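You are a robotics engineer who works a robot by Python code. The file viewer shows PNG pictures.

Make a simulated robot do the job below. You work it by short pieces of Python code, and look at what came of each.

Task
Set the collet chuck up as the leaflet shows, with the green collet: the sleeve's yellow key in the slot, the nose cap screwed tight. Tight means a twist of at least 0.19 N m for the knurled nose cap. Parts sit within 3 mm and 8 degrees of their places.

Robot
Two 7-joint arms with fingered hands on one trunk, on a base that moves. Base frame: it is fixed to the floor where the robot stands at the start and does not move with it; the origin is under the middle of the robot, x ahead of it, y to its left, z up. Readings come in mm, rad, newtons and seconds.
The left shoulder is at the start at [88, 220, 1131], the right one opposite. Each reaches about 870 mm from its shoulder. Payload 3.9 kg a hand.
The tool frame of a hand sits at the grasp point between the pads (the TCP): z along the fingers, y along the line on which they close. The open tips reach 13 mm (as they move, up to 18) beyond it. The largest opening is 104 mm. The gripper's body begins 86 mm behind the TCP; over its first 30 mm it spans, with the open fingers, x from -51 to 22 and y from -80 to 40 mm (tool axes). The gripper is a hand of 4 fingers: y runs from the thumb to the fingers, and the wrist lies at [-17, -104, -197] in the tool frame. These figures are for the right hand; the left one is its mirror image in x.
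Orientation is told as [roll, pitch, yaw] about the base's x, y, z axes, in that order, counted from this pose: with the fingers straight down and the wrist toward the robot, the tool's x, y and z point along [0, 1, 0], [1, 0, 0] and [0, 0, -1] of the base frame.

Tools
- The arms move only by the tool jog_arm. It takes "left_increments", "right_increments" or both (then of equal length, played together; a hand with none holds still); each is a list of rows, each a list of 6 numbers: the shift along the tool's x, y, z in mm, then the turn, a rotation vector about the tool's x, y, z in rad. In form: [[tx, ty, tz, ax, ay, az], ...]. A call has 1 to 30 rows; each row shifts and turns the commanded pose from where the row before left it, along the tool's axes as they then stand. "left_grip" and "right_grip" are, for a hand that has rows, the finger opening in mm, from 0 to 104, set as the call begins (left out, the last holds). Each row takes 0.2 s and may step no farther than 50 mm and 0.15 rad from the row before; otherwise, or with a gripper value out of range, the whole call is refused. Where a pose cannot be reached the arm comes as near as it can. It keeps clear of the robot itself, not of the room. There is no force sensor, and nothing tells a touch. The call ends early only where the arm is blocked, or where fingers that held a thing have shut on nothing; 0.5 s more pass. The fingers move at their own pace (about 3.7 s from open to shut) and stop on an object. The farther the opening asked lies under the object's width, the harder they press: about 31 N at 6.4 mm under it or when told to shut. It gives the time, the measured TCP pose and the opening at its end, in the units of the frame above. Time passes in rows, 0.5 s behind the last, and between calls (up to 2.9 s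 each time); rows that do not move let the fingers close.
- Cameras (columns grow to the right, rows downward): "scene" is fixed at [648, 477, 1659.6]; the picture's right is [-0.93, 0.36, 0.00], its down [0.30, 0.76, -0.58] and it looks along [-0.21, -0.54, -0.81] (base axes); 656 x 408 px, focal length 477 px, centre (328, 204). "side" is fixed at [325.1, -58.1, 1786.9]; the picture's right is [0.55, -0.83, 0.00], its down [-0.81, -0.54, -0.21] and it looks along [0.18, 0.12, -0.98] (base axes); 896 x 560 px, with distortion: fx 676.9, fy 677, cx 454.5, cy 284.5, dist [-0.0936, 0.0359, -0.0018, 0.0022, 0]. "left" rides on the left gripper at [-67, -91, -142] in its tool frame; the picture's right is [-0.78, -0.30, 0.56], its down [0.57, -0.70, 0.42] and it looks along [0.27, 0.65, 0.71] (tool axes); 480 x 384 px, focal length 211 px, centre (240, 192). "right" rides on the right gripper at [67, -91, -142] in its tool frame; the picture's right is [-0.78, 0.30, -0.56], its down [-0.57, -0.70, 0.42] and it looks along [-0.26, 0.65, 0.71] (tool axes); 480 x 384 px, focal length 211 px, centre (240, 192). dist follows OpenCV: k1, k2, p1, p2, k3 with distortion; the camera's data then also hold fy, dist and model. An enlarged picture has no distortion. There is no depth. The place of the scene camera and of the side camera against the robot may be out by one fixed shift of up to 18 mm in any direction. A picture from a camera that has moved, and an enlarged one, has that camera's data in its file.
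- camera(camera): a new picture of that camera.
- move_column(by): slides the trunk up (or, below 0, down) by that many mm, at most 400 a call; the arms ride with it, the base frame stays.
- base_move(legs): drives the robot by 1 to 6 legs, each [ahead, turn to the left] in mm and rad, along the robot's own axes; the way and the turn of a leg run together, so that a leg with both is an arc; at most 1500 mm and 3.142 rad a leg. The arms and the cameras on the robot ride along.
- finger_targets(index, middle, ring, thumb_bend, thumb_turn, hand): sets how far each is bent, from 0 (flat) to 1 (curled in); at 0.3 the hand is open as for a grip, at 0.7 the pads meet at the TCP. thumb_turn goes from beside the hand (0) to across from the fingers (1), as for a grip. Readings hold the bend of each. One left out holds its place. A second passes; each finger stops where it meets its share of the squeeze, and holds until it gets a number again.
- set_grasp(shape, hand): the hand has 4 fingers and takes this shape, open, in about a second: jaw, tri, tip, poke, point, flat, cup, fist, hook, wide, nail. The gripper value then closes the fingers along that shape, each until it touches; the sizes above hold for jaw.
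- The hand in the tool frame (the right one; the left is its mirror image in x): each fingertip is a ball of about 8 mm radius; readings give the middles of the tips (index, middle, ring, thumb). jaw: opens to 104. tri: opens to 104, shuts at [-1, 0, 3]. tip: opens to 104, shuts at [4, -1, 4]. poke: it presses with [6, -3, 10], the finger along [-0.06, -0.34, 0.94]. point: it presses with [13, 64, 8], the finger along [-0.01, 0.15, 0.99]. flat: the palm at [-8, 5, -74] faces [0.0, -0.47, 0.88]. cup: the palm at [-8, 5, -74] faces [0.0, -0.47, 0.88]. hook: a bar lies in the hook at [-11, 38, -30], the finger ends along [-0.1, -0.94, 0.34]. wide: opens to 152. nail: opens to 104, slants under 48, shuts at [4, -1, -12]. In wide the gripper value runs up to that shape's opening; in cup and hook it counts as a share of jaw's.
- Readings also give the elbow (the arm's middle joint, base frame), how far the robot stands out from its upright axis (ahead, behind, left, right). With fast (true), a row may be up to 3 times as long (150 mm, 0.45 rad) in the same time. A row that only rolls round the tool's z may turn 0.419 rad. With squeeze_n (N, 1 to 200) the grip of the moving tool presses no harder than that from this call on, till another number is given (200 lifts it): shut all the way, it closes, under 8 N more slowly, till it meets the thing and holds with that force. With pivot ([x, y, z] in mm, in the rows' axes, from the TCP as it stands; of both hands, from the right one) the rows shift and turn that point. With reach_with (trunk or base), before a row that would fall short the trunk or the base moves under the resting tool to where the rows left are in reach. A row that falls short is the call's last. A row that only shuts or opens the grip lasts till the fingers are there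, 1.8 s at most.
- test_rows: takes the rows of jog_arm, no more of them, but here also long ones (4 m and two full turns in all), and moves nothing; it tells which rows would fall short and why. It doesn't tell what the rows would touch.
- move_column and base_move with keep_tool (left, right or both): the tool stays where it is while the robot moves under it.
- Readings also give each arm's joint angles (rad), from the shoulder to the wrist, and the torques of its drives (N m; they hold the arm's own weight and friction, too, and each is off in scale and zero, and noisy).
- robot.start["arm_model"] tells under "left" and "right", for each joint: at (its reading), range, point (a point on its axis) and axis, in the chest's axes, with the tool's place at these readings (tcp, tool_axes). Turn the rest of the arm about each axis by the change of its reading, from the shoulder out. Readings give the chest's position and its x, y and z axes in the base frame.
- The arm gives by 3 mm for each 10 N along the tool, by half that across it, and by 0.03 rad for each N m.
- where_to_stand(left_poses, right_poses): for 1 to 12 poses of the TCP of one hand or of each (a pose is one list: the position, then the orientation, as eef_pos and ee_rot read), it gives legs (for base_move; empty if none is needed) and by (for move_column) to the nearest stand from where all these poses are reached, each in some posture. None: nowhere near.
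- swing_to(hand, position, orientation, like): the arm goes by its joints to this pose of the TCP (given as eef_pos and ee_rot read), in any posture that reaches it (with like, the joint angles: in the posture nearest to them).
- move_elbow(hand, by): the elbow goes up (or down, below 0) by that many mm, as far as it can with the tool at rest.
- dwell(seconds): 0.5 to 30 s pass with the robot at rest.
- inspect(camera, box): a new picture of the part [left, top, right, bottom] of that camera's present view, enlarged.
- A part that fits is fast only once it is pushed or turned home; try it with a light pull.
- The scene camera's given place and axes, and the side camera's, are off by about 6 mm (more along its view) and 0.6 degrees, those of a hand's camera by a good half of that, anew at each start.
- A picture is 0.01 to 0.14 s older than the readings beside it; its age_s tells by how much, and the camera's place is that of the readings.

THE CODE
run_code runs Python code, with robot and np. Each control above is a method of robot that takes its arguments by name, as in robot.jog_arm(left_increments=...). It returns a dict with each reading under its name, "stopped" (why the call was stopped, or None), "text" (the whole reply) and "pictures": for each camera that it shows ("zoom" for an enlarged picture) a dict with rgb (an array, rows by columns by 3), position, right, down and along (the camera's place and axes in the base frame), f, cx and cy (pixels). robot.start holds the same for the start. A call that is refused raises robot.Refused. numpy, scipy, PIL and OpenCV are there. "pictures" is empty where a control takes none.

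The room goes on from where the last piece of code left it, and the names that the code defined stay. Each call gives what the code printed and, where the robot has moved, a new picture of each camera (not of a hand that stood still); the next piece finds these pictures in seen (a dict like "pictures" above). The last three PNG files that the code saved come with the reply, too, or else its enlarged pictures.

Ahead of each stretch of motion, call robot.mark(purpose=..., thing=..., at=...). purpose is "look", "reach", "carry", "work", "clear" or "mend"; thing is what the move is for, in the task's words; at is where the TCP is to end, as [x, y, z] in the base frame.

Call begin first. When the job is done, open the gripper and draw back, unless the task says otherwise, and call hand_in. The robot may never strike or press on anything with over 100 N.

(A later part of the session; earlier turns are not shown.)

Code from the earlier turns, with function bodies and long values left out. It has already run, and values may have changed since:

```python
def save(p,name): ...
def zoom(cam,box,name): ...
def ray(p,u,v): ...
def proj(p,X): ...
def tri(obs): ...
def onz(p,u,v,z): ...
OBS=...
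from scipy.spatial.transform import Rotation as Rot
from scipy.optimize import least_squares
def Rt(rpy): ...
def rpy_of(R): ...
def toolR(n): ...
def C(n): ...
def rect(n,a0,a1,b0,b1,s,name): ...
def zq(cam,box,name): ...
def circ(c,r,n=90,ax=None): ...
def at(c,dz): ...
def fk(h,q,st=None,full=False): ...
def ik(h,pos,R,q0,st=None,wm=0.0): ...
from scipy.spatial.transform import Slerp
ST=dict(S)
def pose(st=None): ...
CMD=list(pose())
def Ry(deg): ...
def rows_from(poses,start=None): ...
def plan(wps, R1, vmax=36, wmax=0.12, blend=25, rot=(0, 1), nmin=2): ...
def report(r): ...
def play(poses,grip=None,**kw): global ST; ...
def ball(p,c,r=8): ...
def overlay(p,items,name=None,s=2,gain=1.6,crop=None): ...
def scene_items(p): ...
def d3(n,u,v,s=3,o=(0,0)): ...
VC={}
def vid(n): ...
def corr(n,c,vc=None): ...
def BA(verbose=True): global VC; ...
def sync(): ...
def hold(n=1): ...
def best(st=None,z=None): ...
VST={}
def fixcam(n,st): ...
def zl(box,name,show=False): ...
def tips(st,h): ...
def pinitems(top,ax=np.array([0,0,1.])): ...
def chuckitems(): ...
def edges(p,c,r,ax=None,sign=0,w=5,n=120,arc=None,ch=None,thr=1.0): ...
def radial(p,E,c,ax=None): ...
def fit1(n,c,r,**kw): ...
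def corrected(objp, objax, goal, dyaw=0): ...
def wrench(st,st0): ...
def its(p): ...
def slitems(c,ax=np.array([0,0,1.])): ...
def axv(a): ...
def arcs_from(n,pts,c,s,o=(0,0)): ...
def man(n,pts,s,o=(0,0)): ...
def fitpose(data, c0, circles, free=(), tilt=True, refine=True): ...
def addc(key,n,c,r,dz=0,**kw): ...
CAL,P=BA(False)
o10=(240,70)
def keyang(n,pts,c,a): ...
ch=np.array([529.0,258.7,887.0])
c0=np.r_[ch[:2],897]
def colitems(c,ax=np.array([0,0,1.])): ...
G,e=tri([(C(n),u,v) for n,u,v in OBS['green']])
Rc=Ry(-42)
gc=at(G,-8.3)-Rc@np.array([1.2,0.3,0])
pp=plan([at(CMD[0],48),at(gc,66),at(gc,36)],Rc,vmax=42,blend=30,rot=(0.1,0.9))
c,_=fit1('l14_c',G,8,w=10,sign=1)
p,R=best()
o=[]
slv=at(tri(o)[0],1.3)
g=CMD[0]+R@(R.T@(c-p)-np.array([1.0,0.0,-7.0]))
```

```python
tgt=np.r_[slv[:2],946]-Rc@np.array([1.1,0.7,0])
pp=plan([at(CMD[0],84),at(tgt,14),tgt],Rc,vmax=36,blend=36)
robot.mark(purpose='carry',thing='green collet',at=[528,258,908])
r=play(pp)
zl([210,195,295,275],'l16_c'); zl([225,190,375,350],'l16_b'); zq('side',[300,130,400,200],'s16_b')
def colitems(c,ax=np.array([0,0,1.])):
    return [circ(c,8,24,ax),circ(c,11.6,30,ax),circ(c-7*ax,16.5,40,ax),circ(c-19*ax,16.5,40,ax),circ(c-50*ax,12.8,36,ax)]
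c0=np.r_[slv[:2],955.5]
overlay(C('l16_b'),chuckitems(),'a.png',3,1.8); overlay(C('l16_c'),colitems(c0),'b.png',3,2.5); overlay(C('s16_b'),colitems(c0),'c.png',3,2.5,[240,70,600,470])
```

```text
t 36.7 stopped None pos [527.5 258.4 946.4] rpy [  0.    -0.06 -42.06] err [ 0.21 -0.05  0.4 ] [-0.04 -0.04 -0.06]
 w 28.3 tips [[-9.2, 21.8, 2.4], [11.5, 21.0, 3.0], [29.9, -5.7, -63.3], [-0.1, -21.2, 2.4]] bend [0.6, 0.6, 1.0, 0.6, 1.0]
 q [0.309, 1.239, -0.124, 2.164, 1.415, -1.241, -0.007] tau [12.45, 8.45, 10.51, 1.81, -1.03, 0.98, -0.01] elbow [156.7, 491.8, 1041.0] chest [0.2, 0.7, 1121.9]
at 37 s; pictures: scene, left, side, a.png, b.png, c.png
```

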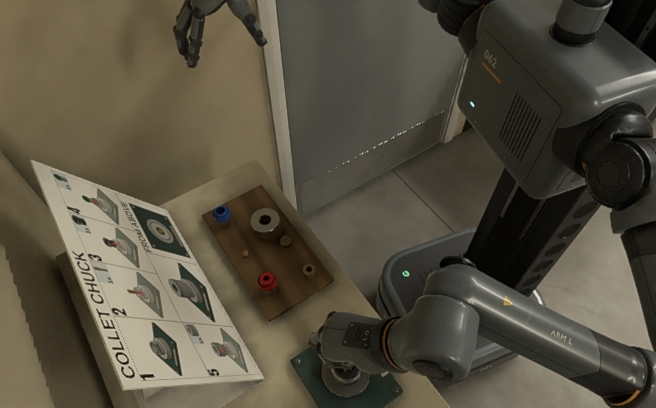

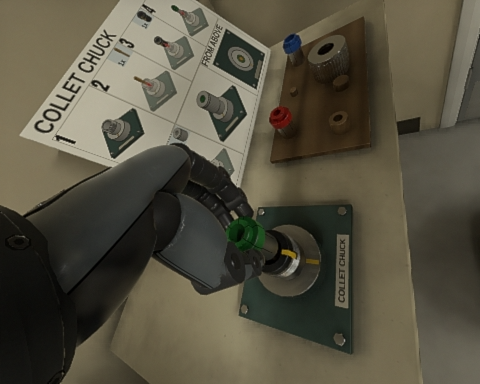

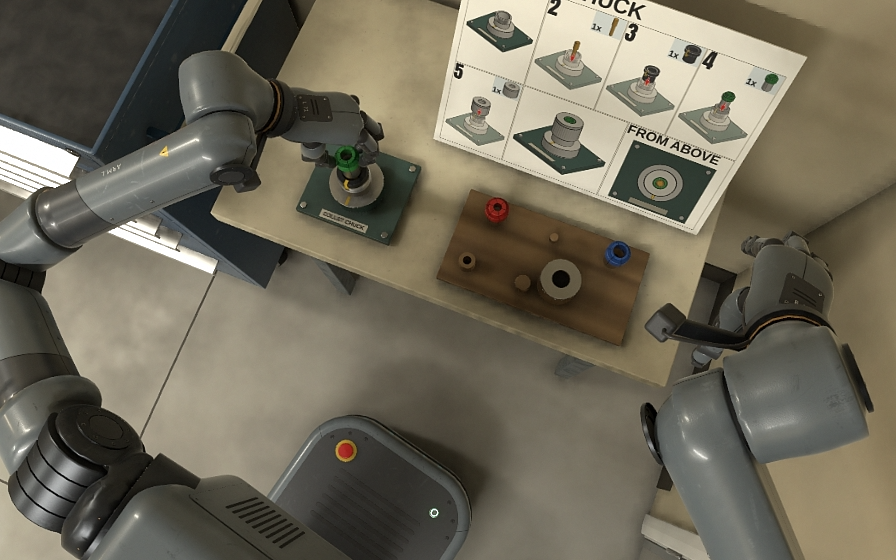

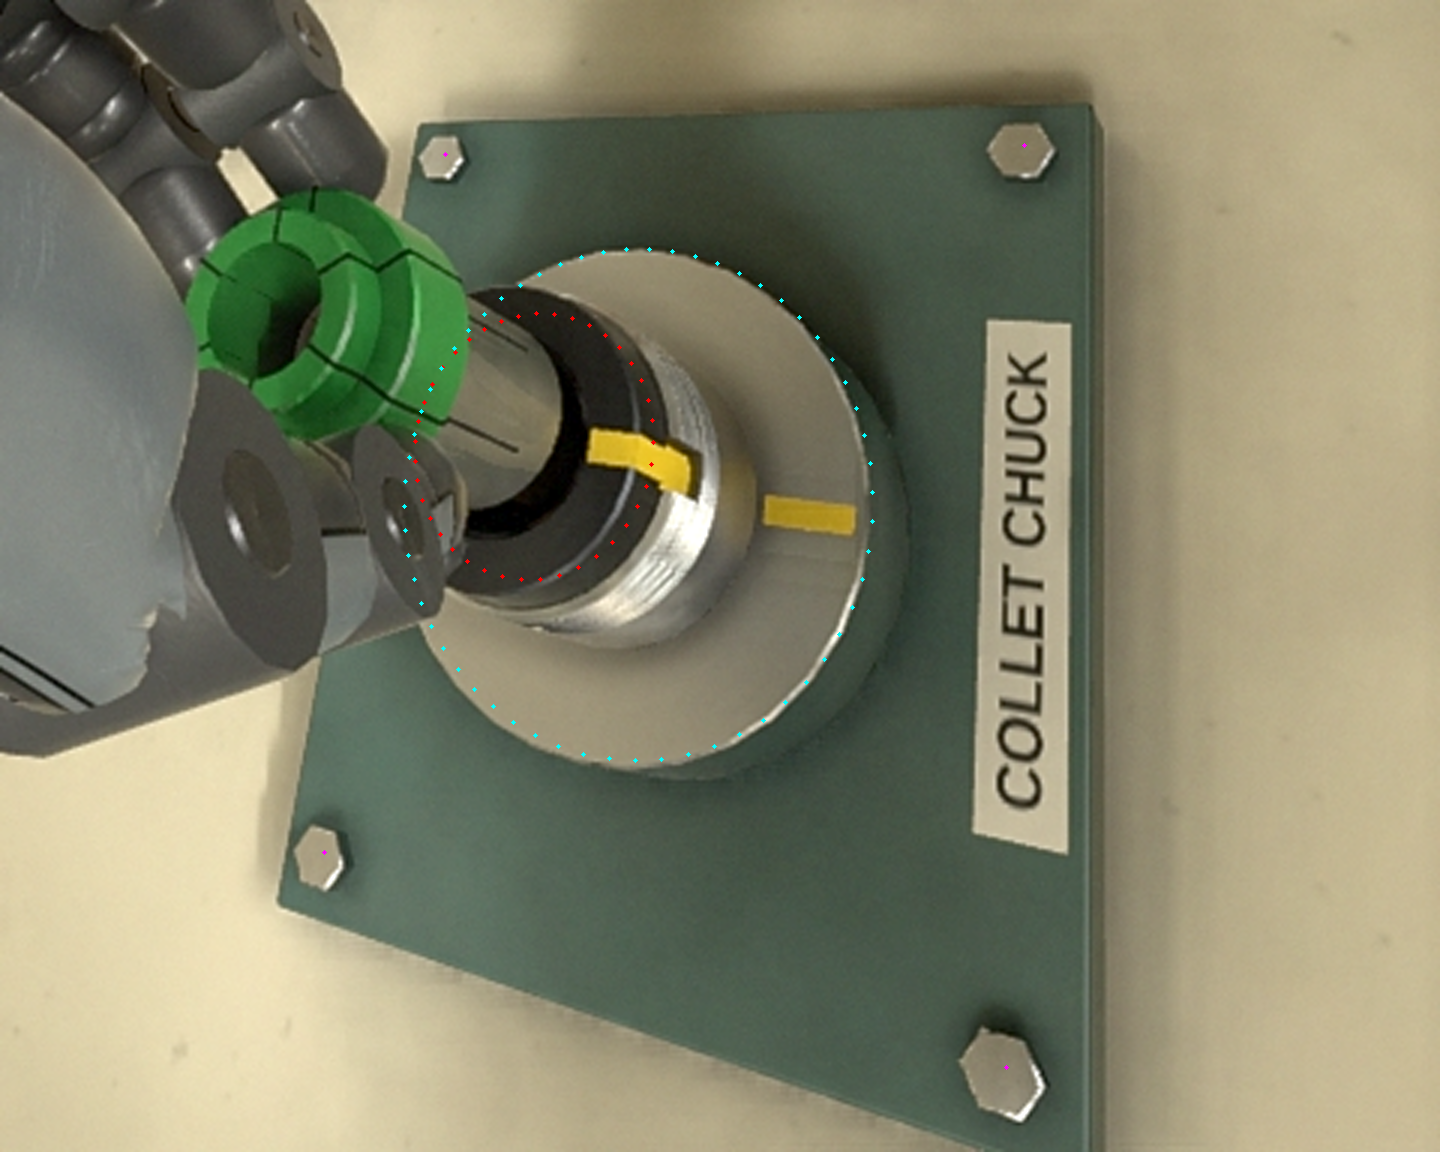

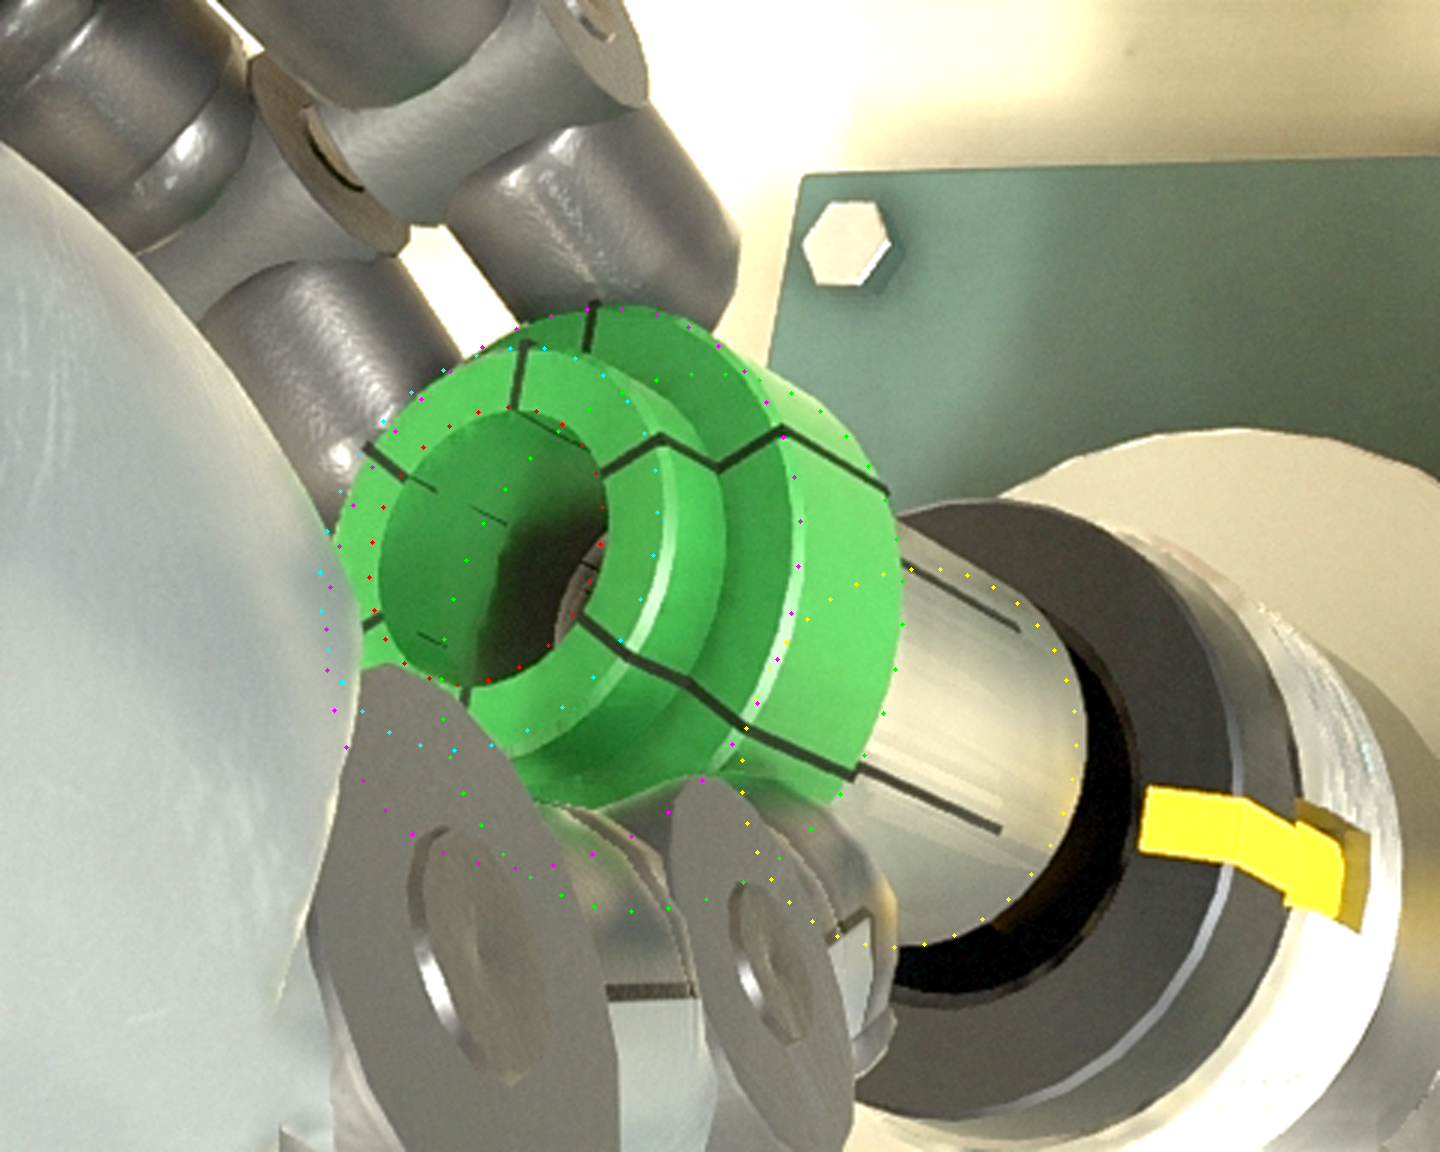

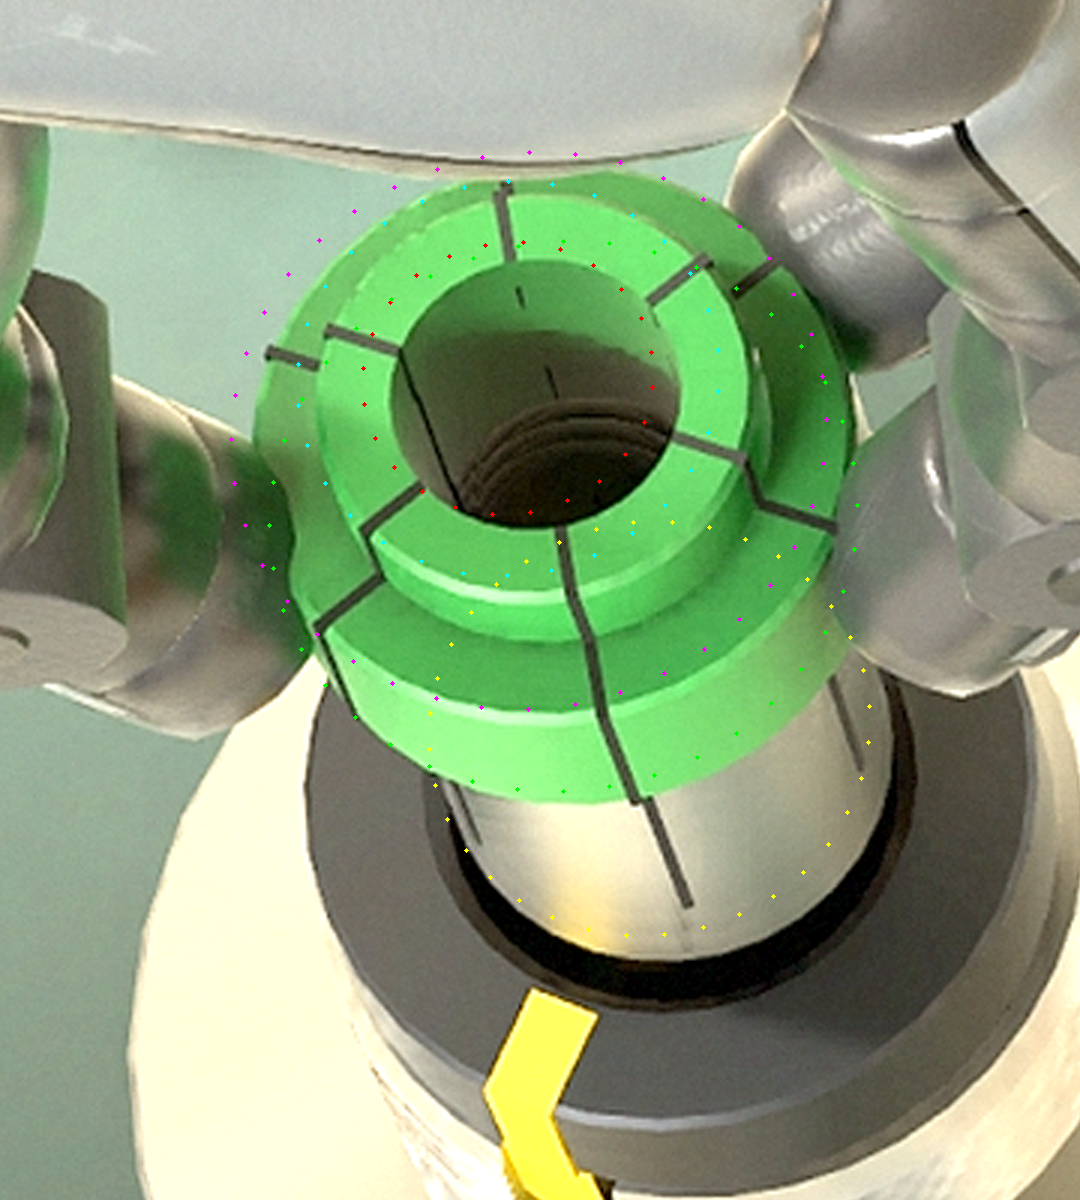

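```python
def register(obs):
    v=vid(obs[0][0])
    def res(e): return np.concatenate([(proj(corr(n,CAL,{v:e}),P[k])-[u,w])/0.5 for n,u,w,k in obs]+[e[:3]/0.5,e[3:]/0.001])
    s=least_squares(res,np.zeros(6),x_scale='jac'); VC[v]=s.x; print(v,s.x[:3],np.degrees(s.x[3:]),s.fun[:-6]*.5)
register([d3('l16_b',440,157)+('bolt_fr',),d3('l16_b',1020,150)+('bolt_nr',),d3('l16_b',1002,1072)+('bolt_nl',),d3('l16_b',319,857)+('bolt_fl',)])
CO={'A':[8,0],'H':[16.5,19],'B':[12.8,50]}
d=[('l14_c','A',man('',[(408,440),(480,353),(470,506),(546,420),(430,385),(530,475)],2)),('l14_c','H',man('',[(694,460),(688,515),(650,580),(610,612),(690,420)],2)),('l14_c','B',man('',[(774,530),(760,480),(750,605),(700,637),(660,640)],2)),
('s13_g','A',man('',[(605,238),(839,470),(610,687),(369,450)],4,(280,130))),('s13_g','H',man('',[(530,1080),(330,1037),(90,820),(42,600),(800,995)],4,(280,130))),('s13_g','B',man('',[(410,1220),(200,1165),(70,1010),(600,1170)],4,(280,130))),
('c13_g','A',man('',[(400,241),(526,350),(370,477),(247,375)],4,(210,80))),('c13_g','H',man('',[(420,768),(230,708),(620,690),(712,560)],4,(210,80))),('c13_g','B',man('',[(490,974),(370,938),(660,915),(726,790)],4,(210,80)))]
_,_,CO=fitpose(d,G,CO,free=[('H',1),('B',1),('B',0),('H',0)],tilt=False)
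d=[('l16_c','A',man('',[(379,580),(510,411),(609,520),(470,687),(430,455),(570,635)],3)),('l16_c','H',man('',[(903,580),(890,690),(865,755),(895,520)],3)),('l16_c','B',man('',[(1087,740),(1065,640),(1060,850),(1000,915),(920,945)],3)),
('s16_b','A',man('',[(540,260),(680,390),(530,529),(390,400)],3,o10)),('s16_b','H',man('',[(580,803),(440,777),(720,770),(810,700)],3,o10)),('s16_b','B',man('',[(650,961),(530,922),(470,860),(780,930),(860,850),(892,770)],3,o10))]
cc,ac,_=fitpose(d,c0,CO); print('bottom',cc-51*ac,'goal',slv)
```

```text
l16 [-0.32 -0.83 -0.16] [-0.03  0.02 -0.02] [ 0.43 -0.    0.   -0.45 -0.3   0.26  0.36 -0.19]
c [623.15 -24.3  881.2 ] tilt deg [ 0. -0.] {'A': [8, 0], 'H': [16.57, 17.84], 'B': [12.79, 49.56]}
[('l14_c', 'A', 104, 0.12), ('l14_c', 'H', 27, 0.5), ('l14_c', 'B', 34, 0.34), ('s13_g', 'A', 80, 0.07), ('s13_g', 'H', 41, -0.04), ('s13_g', 'B', 34, -0.1), ('c13_g', 'A', 82, 0.15), ('c13_g', 'H', 36, -0.15), ('c13_g', 'B', 39, -0.08)]
c [529.19 257.8  953.39] tilt deg [1.08 0.45] {'A': [8, 0], 'H': [16.57, 17.84], 'B': [12.79, 49.56]}
[('l16_c', 'A', 92, 0.06), ('l16_c', 'H', 17, 0.06), ('l16_c', 'B', 40, 0.06), ('s16_b', 'A', 90, 0.04), ('s16_b', 'H', 26, 0.04), ('s16_b', 'B', 49, -0.0)]
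bottom [528.23 257.41 902.4 ] goal [528.54 258.8  897.84]
at 37 s; pictures: none, as the robot has not moved
```

```python
free16=ST
pg,Rg=corrected(cc,ac,np.r_[528.7,258.8,916.6]); print(pg,np.degrees(rpy_of(Rg)))
first=[(np.r_[(CMD[0][:2]+2*pg[:2])/3,CMD[0][2]-0.7],Slerp([0,1],Rot.from_matrix([CMD[1],Rg]))(0.66).as_matrix()),(np.r_[pg[:2],CMD[0][2]-2.2],Rg)]
zs=CMD[0][2]-np.array([4.6,7.6,11.6,17,23,29,33.5]); pp=first+[(np.r_[pg[:2],z],Rg) for z in zs]+[(pg,Rg)]
r=play(pp); print(wrench(r,free16))
zl([210,195,295,275],'l17_c'); zq('side',[300,135,400,205],'s17_b')
c0=np.r_[slv[:2],915.8]
overlay(C('l17_c'),colitems(c0)[:2],'b.png',2,2.2); overlay(C('s17_b'),colitems(c0)[:2],'c.png',3,2.2,[260,100,620,500])
```

```text
[526.94 259.51 909.18] [  1.05  -0.5  -42.  ]
t 39.1 stopped None pos [527.7 260.4 909.4] rpy [  0.97  -0.52 -42.11] err [0.76 0.89 0.22] [-0.07  0.04 -0.11]
 w 28.3 tips [[-9.2, 21.8, 2.4], [11.5, 21.0, 3.0], [29.9, -5.7, -63.3], [-0.1, -21.2, 2.4]] bend [0.6, 0.6, 1.0, 0.6, 1.0]
 q [0.239, 1.215, -0.164, 2.171, 1.33, -1.166, -0.031] tau [11.85, 8.39, 9.95, 2.2, -1.04, 0.92, 0.03] elbow [144.2, 487.4, 1029.4] chest [0.2, 0.7, 1121.9]
[-2.14 -0.93 -1.44  0.15 -0.51  0.34]
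at 39 s; pictures: scene, left, side, b.png, c.png
```

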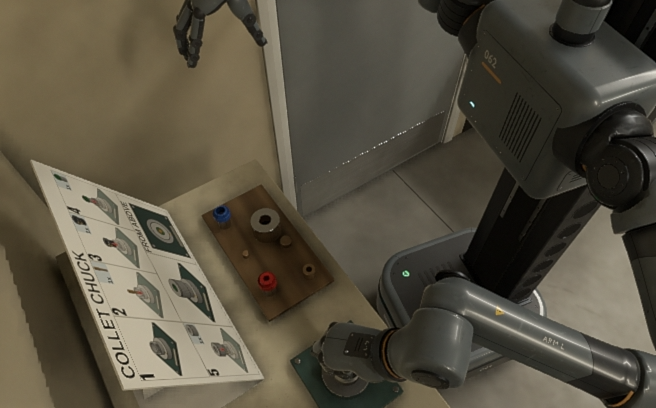

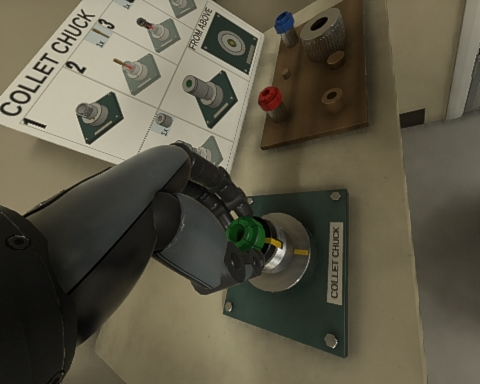

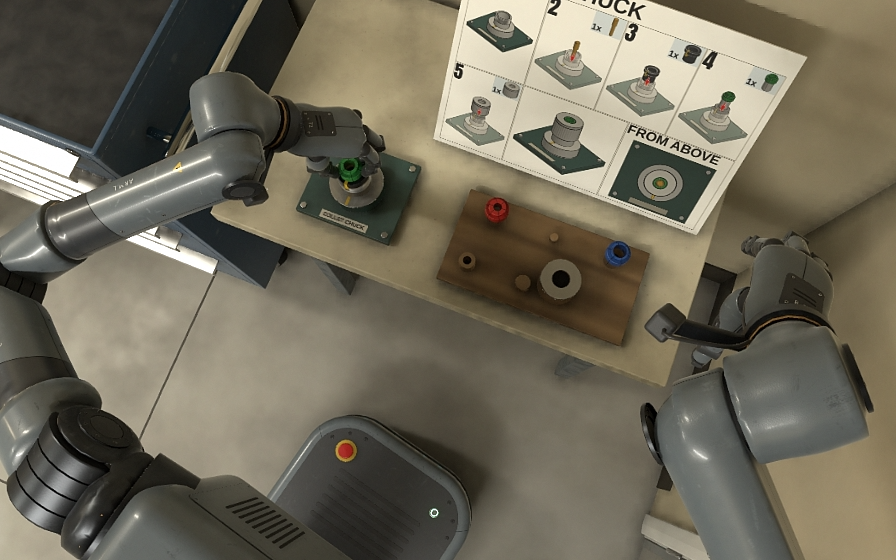

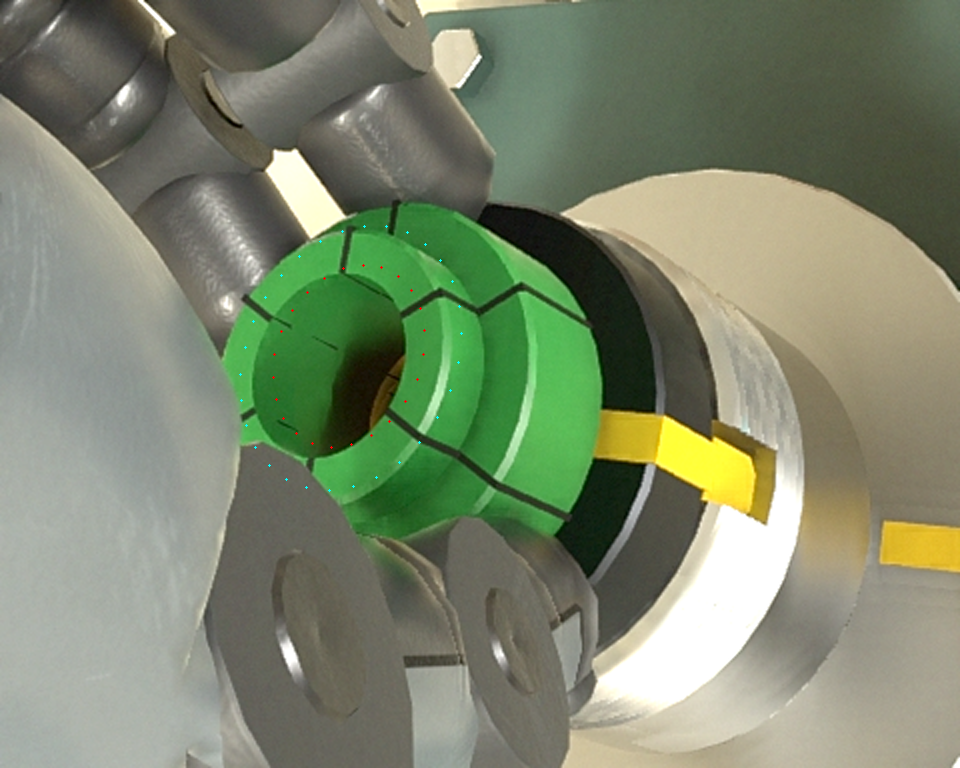

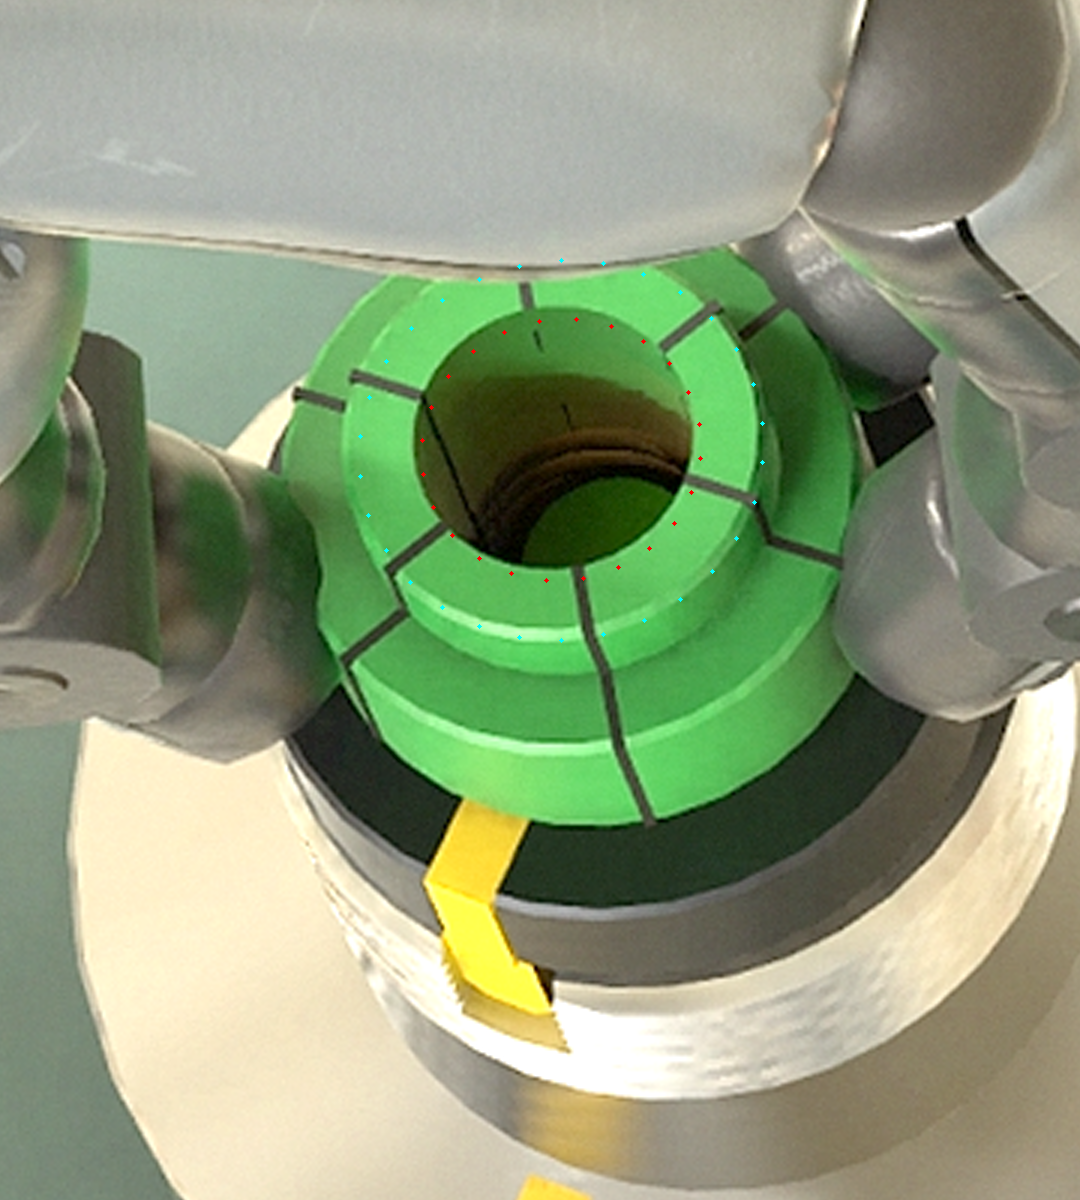

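```python
robot.mark(purpose='clear',thing='green collet',at=[528,260,909])
r=play(hold(1),grip=42)
zl([210,195,295,275],'l18_c'); zq('side',[300,135,400,205],'s18_b')
for n in ['s17_b','s18_b']: fit1(n,c0,8,w=7,sign=1)
overlay(C('l18_c'),colitems(c0)[:2],'b.png',2,2.2)
cap=P['cap']; Rk=Ry(-5); gk=at(cap,-12)-Rk@np.array([0.5,0,0])
for y0 in [40,55,70]:
    seq=[(at(CMD[0],40),CMD[1]),(at(gk,70),Rk),(gk,Rk),(at(gk,100),Rk),(np.r_[ch[:2],960],Ry(y0)),(np.r_[ch[:2],906],Ry(y0))]+[(np.r_[ch[:2],906],Ry(y)) for y in range(y0-15,-181,-15)]
    print(y0,robot.test_rows(left_increments=rows_from(seq))['text'])
```

```text
t 40.4 stopped None pos [527.6 260.2 909.7] rpy [  0.97  -0.52 -42.11] err [0.66 0.69 0.52] [-0.07  0.04 -0.11]
 w 42.2 tips [[-9.0, 27.8, 3.1], [11.4, 29.0, 3.6], [30.4, -6.8, -56.8], [0.3, -29.2, 3.1]] bend [0.55, 0.54, 0.96, 0.54, 1.0]
 q [0.241, 1.215, -0.166, 2.171, 1.33, -1.166, -0.03] tau [11.31, 8.88, 10.04, 2.48, -0.93, 0.83, -0.03] elbow [144.2, 487.4, 1029.4] chest [0.1, 0.7, 1121.9]
s17_b [528.91 259.63 915.8 ] 8.03 117 0.018
s18_b [528.25 258.98 915.8 ] 8.02 119 0.019
40 every row is in reach
left fingertips at the last pose, as now bent (base frame): [[500.0, 263.0, 903.0], [502.0, 243.0, 903.0], [541.0, 230.0, 962.0], [557.0, 264.0, 903.0]]
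55 every row is in reach
left fingertips at the last pose, as now bent (base frame): [[500.0, 263.0, 903.0], [502.0, 243.0, 903.0], [541.0, 230.0, 962.0], [557.0, 264.0, 903.0]]
70 every row is in reach
left fingertips at the last pose, as now bent (base frame): [[500.0, 263.0, 903.0], [502.0, 243.0, 903.0], [541.0, 230.0, 962.0], [557.0, 264.0, 903.0]]
at 40 s; pictures: scene, left, side, b.png
```

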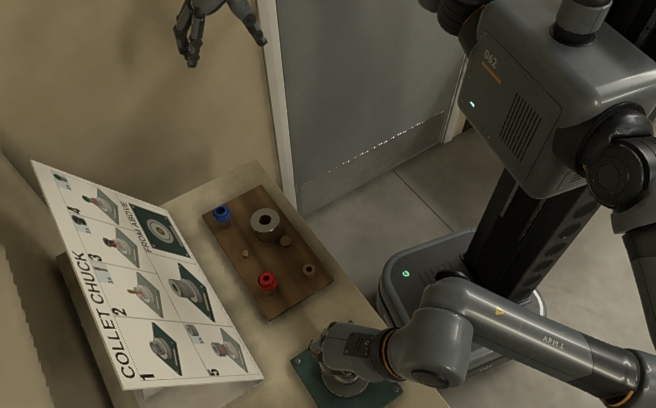

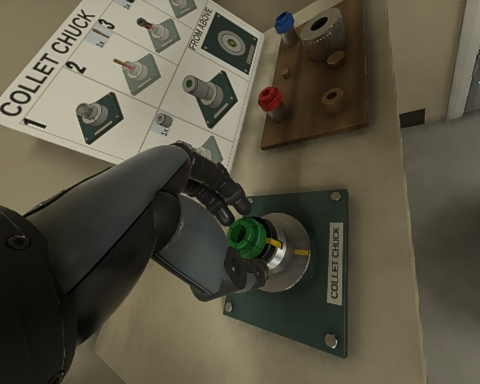

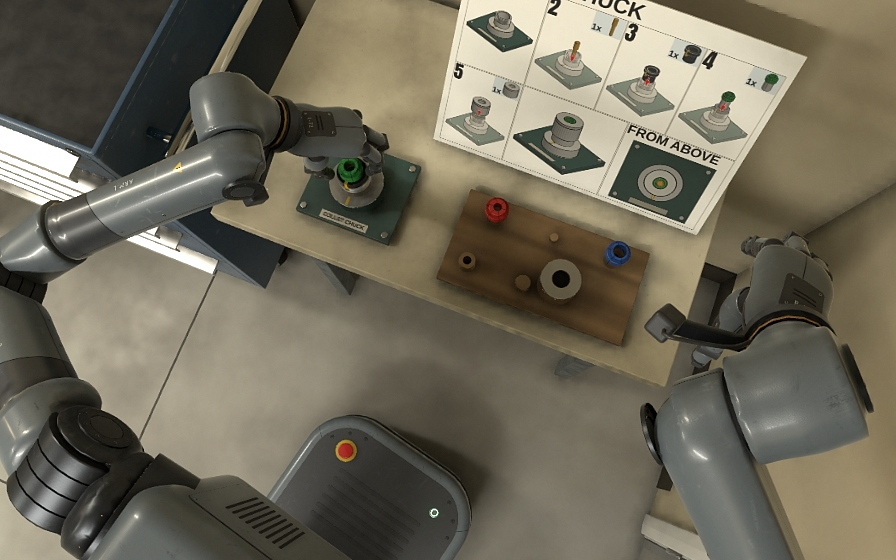

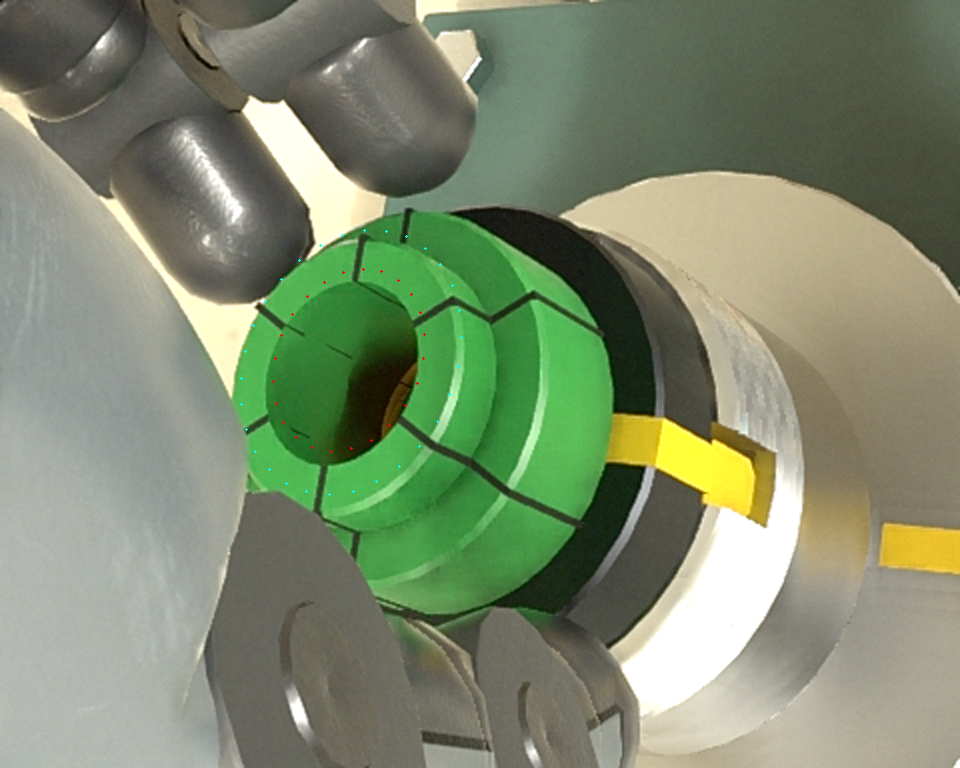

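```python
def ontoolx(n,u,v,x):
    o,d=ray(C(n),u,v); _,p,R=VST[vid(n)]; o=R.T@(o-p); d=R.T@d; return o+d*(x-o[0])/d[0]
print('thumb distal',ontoolx('l8_a',259,300,-9.5),'thumb mid',ontoolx('l8_a',190.5,269,-12))
print('index distal',ontoolx('l8_a',197,43,-19.5),'middle distal',ontoolx('l8_a',146,68,2))
```

```text
thumb distal [ -9.5  -44.24 -16.27] thumb mid [-12.   -43.29 -47.15]
index distal [-19.5   36.95 -12.78] middle distal [  2.    44.23 -10.48]
at 40 s; pictures: none, as the robot has not moved
```

```python
Rk=Ry(-10); gk=at(cap,-12.5)-Rk@np.array([0.5,0,0])
pp=plan([at(CMD[0],46),at(gk,76),at(gk,42)],Rk,vmax=42,blend=28,rot=(0.1,0.9))
robot.mark(purpose='reach',thing='nose cap',at=[568,-65,860])
r=play(pp,grip=70)
zl([210,190,320,295],'l19_c'); zq('side',[300,135,400,205],'s19_b'); zq('scene',[300,330,390,400],'c19_b')
c,_=fit1('l19_c',cap,12.7,w=10,sign=1); p,R=best(); print(R.T@(c-p))
o=[]
for n in ['s19_b','c19_b']:
    cc,_=fit1(n,np.r_[528.3,258.9,915.8],8,sign=1,w=5); o.append((C(n),*proj(C(n),cc)))
col=tri(o)[0]; print('collet top',col)
def capitems(c,ax=np.array([0,0,1.])): return [circ(c,12.7,36,ax),circ(c,27.5,60,ax),circ(c-41*ax,29,60,ax)]
overlay(C('l19_c'),capitems(c),'a.png',3,2); overlay(C('c19_b'),colitems(col)[:2],'c.png',3,2.2,[170,70,500,408]); overlay(C('s19_b'),colitems(col)[:2],'b.png',3,2.2,[260,100,620,500])
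```

```text
t 43.5 stopped None pos [568.6 -64.8 902.8] rpy [ 0.17  0.23 -9.74] err [1.05 0.4  1.06] [0.21 0.2  0.26]
 w 68.8 tips [[-11.1, 43.0, 4.2], [10.3, 43.3, 3.8], [30.1, -7.5, -54.0], [0.7, -43.1, 3.1]] bend [0.43, 0.43, 0.95, 0.44, 0.99]
 q [0.998, 0.447, -1.014, 1.84, 0.518, -1.567, 1.166] tau [16.46, 1.93, 9.87, 4.03, -1.5, 0.5, -0.06] elbow [340.4, 281.1, 996.7] chest [-0.7, -1.8, 1121.9]
l19_c [567.29 -65.61 872.24] 12.73 120 0.006
[-0.46 -0.48 30.47]
s19_b [528.25 258.98 915.8 ] 8.02 120 0.016
c19_b [528.22 259.05 915.8 ] 7.99 116 0.027
collet top [528.24 258.99 915.79]
at 43 s; pictures: scene, left, side, a.png, c.png, b.png
```

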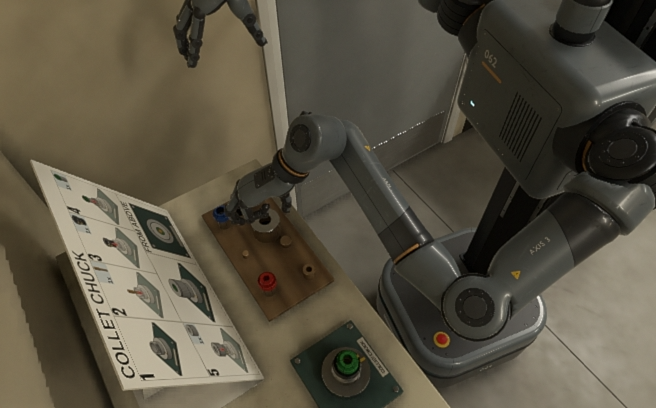

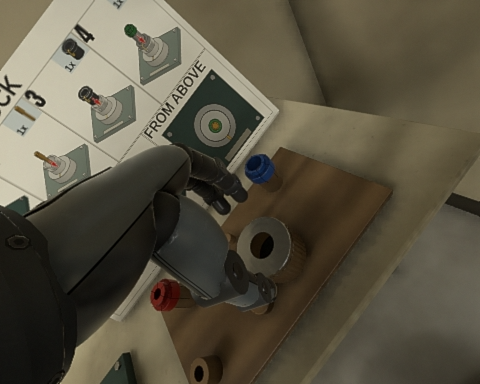

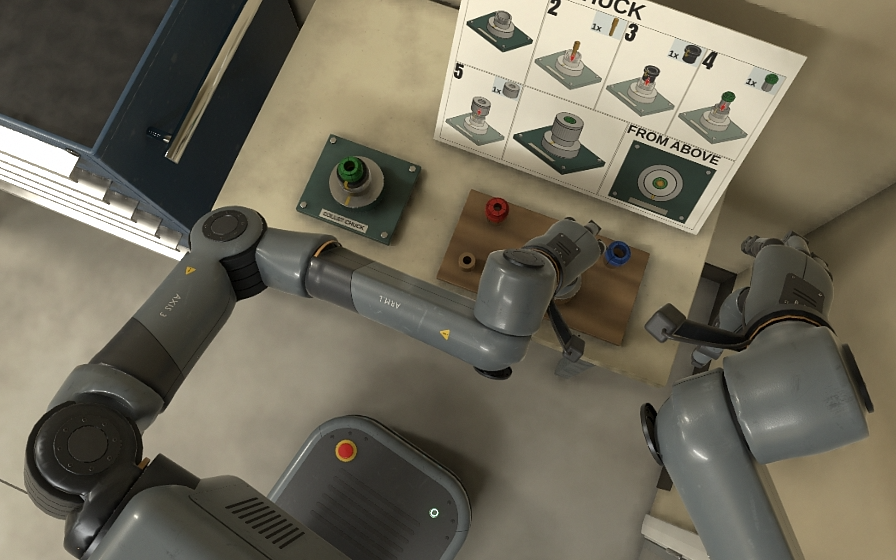

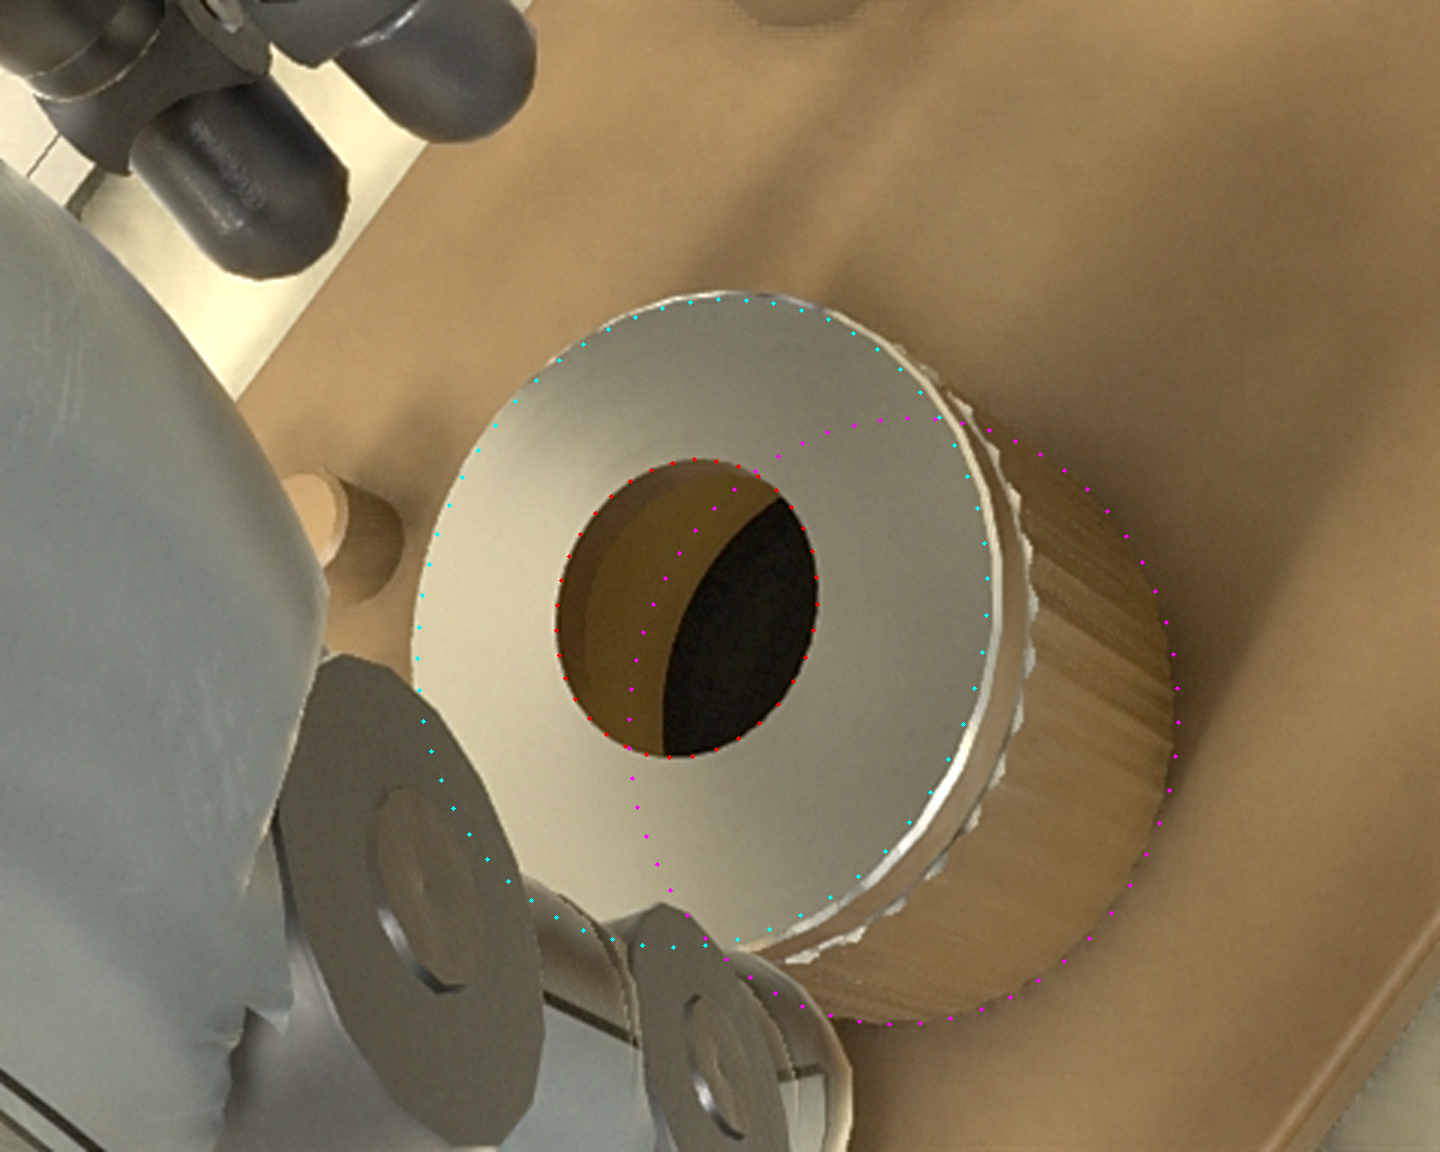

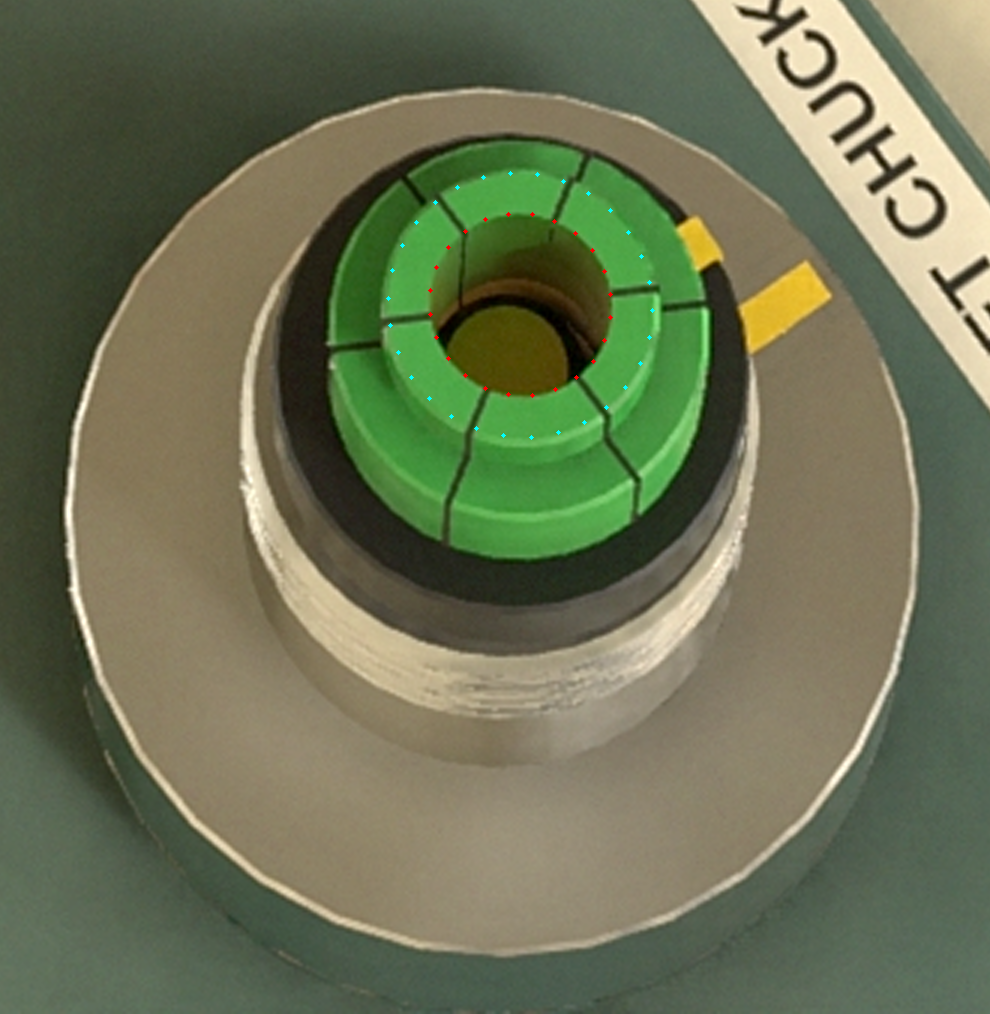

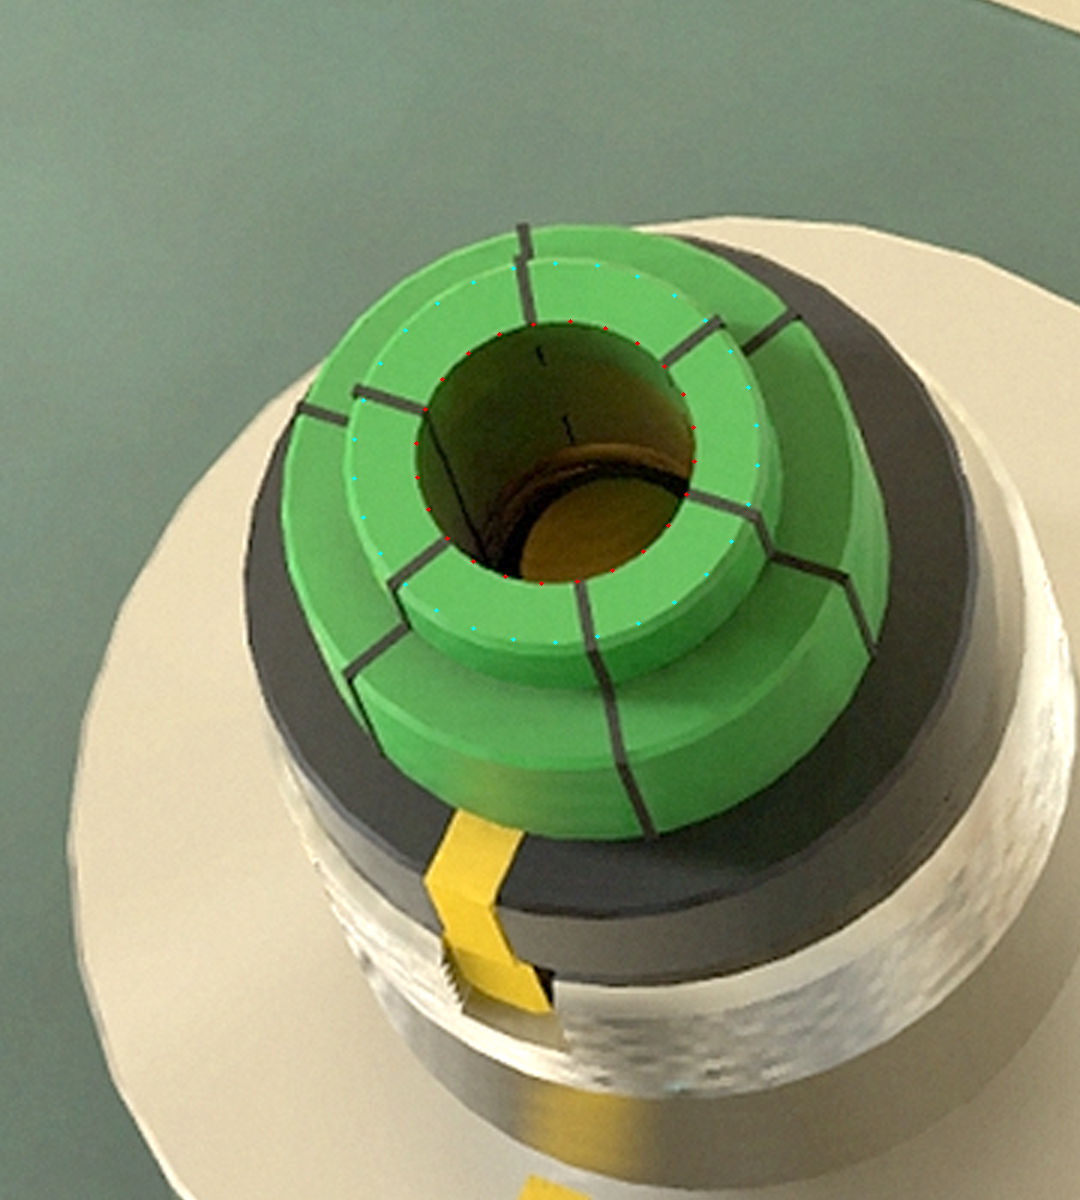

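```python
g=CMD[0]+(c-p)-Rk@np.array([0.3,0.4,-12.5])
r=play(plan([g],Rk,vmax=15)); 
zl([195,175,310,290],'l20_c'); c20,_=fit1('l20_c',cap,12.7,w=8,sign=1); p,R=best(); print(R.T@(c20-p))
r=play(hold(1),grip=44,squeeze_n=14)
zl([195,175,310,290],'l21_c'); c21,_=fit1('l21_c',cap,12.7,w=8,sign=1); p,R=best(); print(R.T@(c21-p))
overlay(C('l20_c'),capitems(c20),'a.png',2,2); overlay(C('l21_c'),capitems(c21),'b.png',2,2)
```

```text
t 44.7 stopped None pos [568.1 -67.  858.3] rpy [ 0.17  0.11 -9.85] err [ 1.63 -1.28 -0.47] [0.19 0.08 0.14]
 w 68.8 tips [[-11.1, 43.0, 4.2], [10.3, 43.3, 3.8], [30.1, -7.5, -54.0], [0.7, -43.1, 3.1]] bend [0.43, 0.43, 0.95, 0.44, 0.99]
 q [0.939, 0.436, -1.072, 1.799, 0.447, -1.489, 1.182] tau [16.35, 1.32, 9.4, 4.44, -1.52, 0.51, -0.03] elbow [326.8, 279.7, 980.2] chest [-0.6, -1.6, 1121.8]
l20_c [567.03 -66.05 872.24] 12.67 99 0.006
[  1.21  -0.7  -13.82]
t 46.0 stopped None pos [568.1 -67.  858.1] rpy [ 0.06  0.11 -9.85] err [ 1.63 -1.28 -0.67] [0.08 0.1  0.15]
 w 49.6 tips [[-9.6, 33.2, 3.7], [10.5, 33.0, 3.7], [29.4, -7.7, -60.3], [0.3, -33.3, 3.4]] bend [0.5, 0.51, 0.99, 0.52, 1.0]
 q [0.939, 0.438, -1.073, 1.799, 0.447, -1.489, 1.183] tau [17.24, 0.9, 9.99, 3.97, -1.69, 0.42, -0.04] elbow [326.8, 279.7, 980.2] chest [-0.5, -1.6, 1121.8]
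l21_c [568.07 -66.18 872.24] 12.66 100 0.003
[  0.85   0.26 -14.15]
at 46 s; pictures: scene, left, side, a.png, b.png
```

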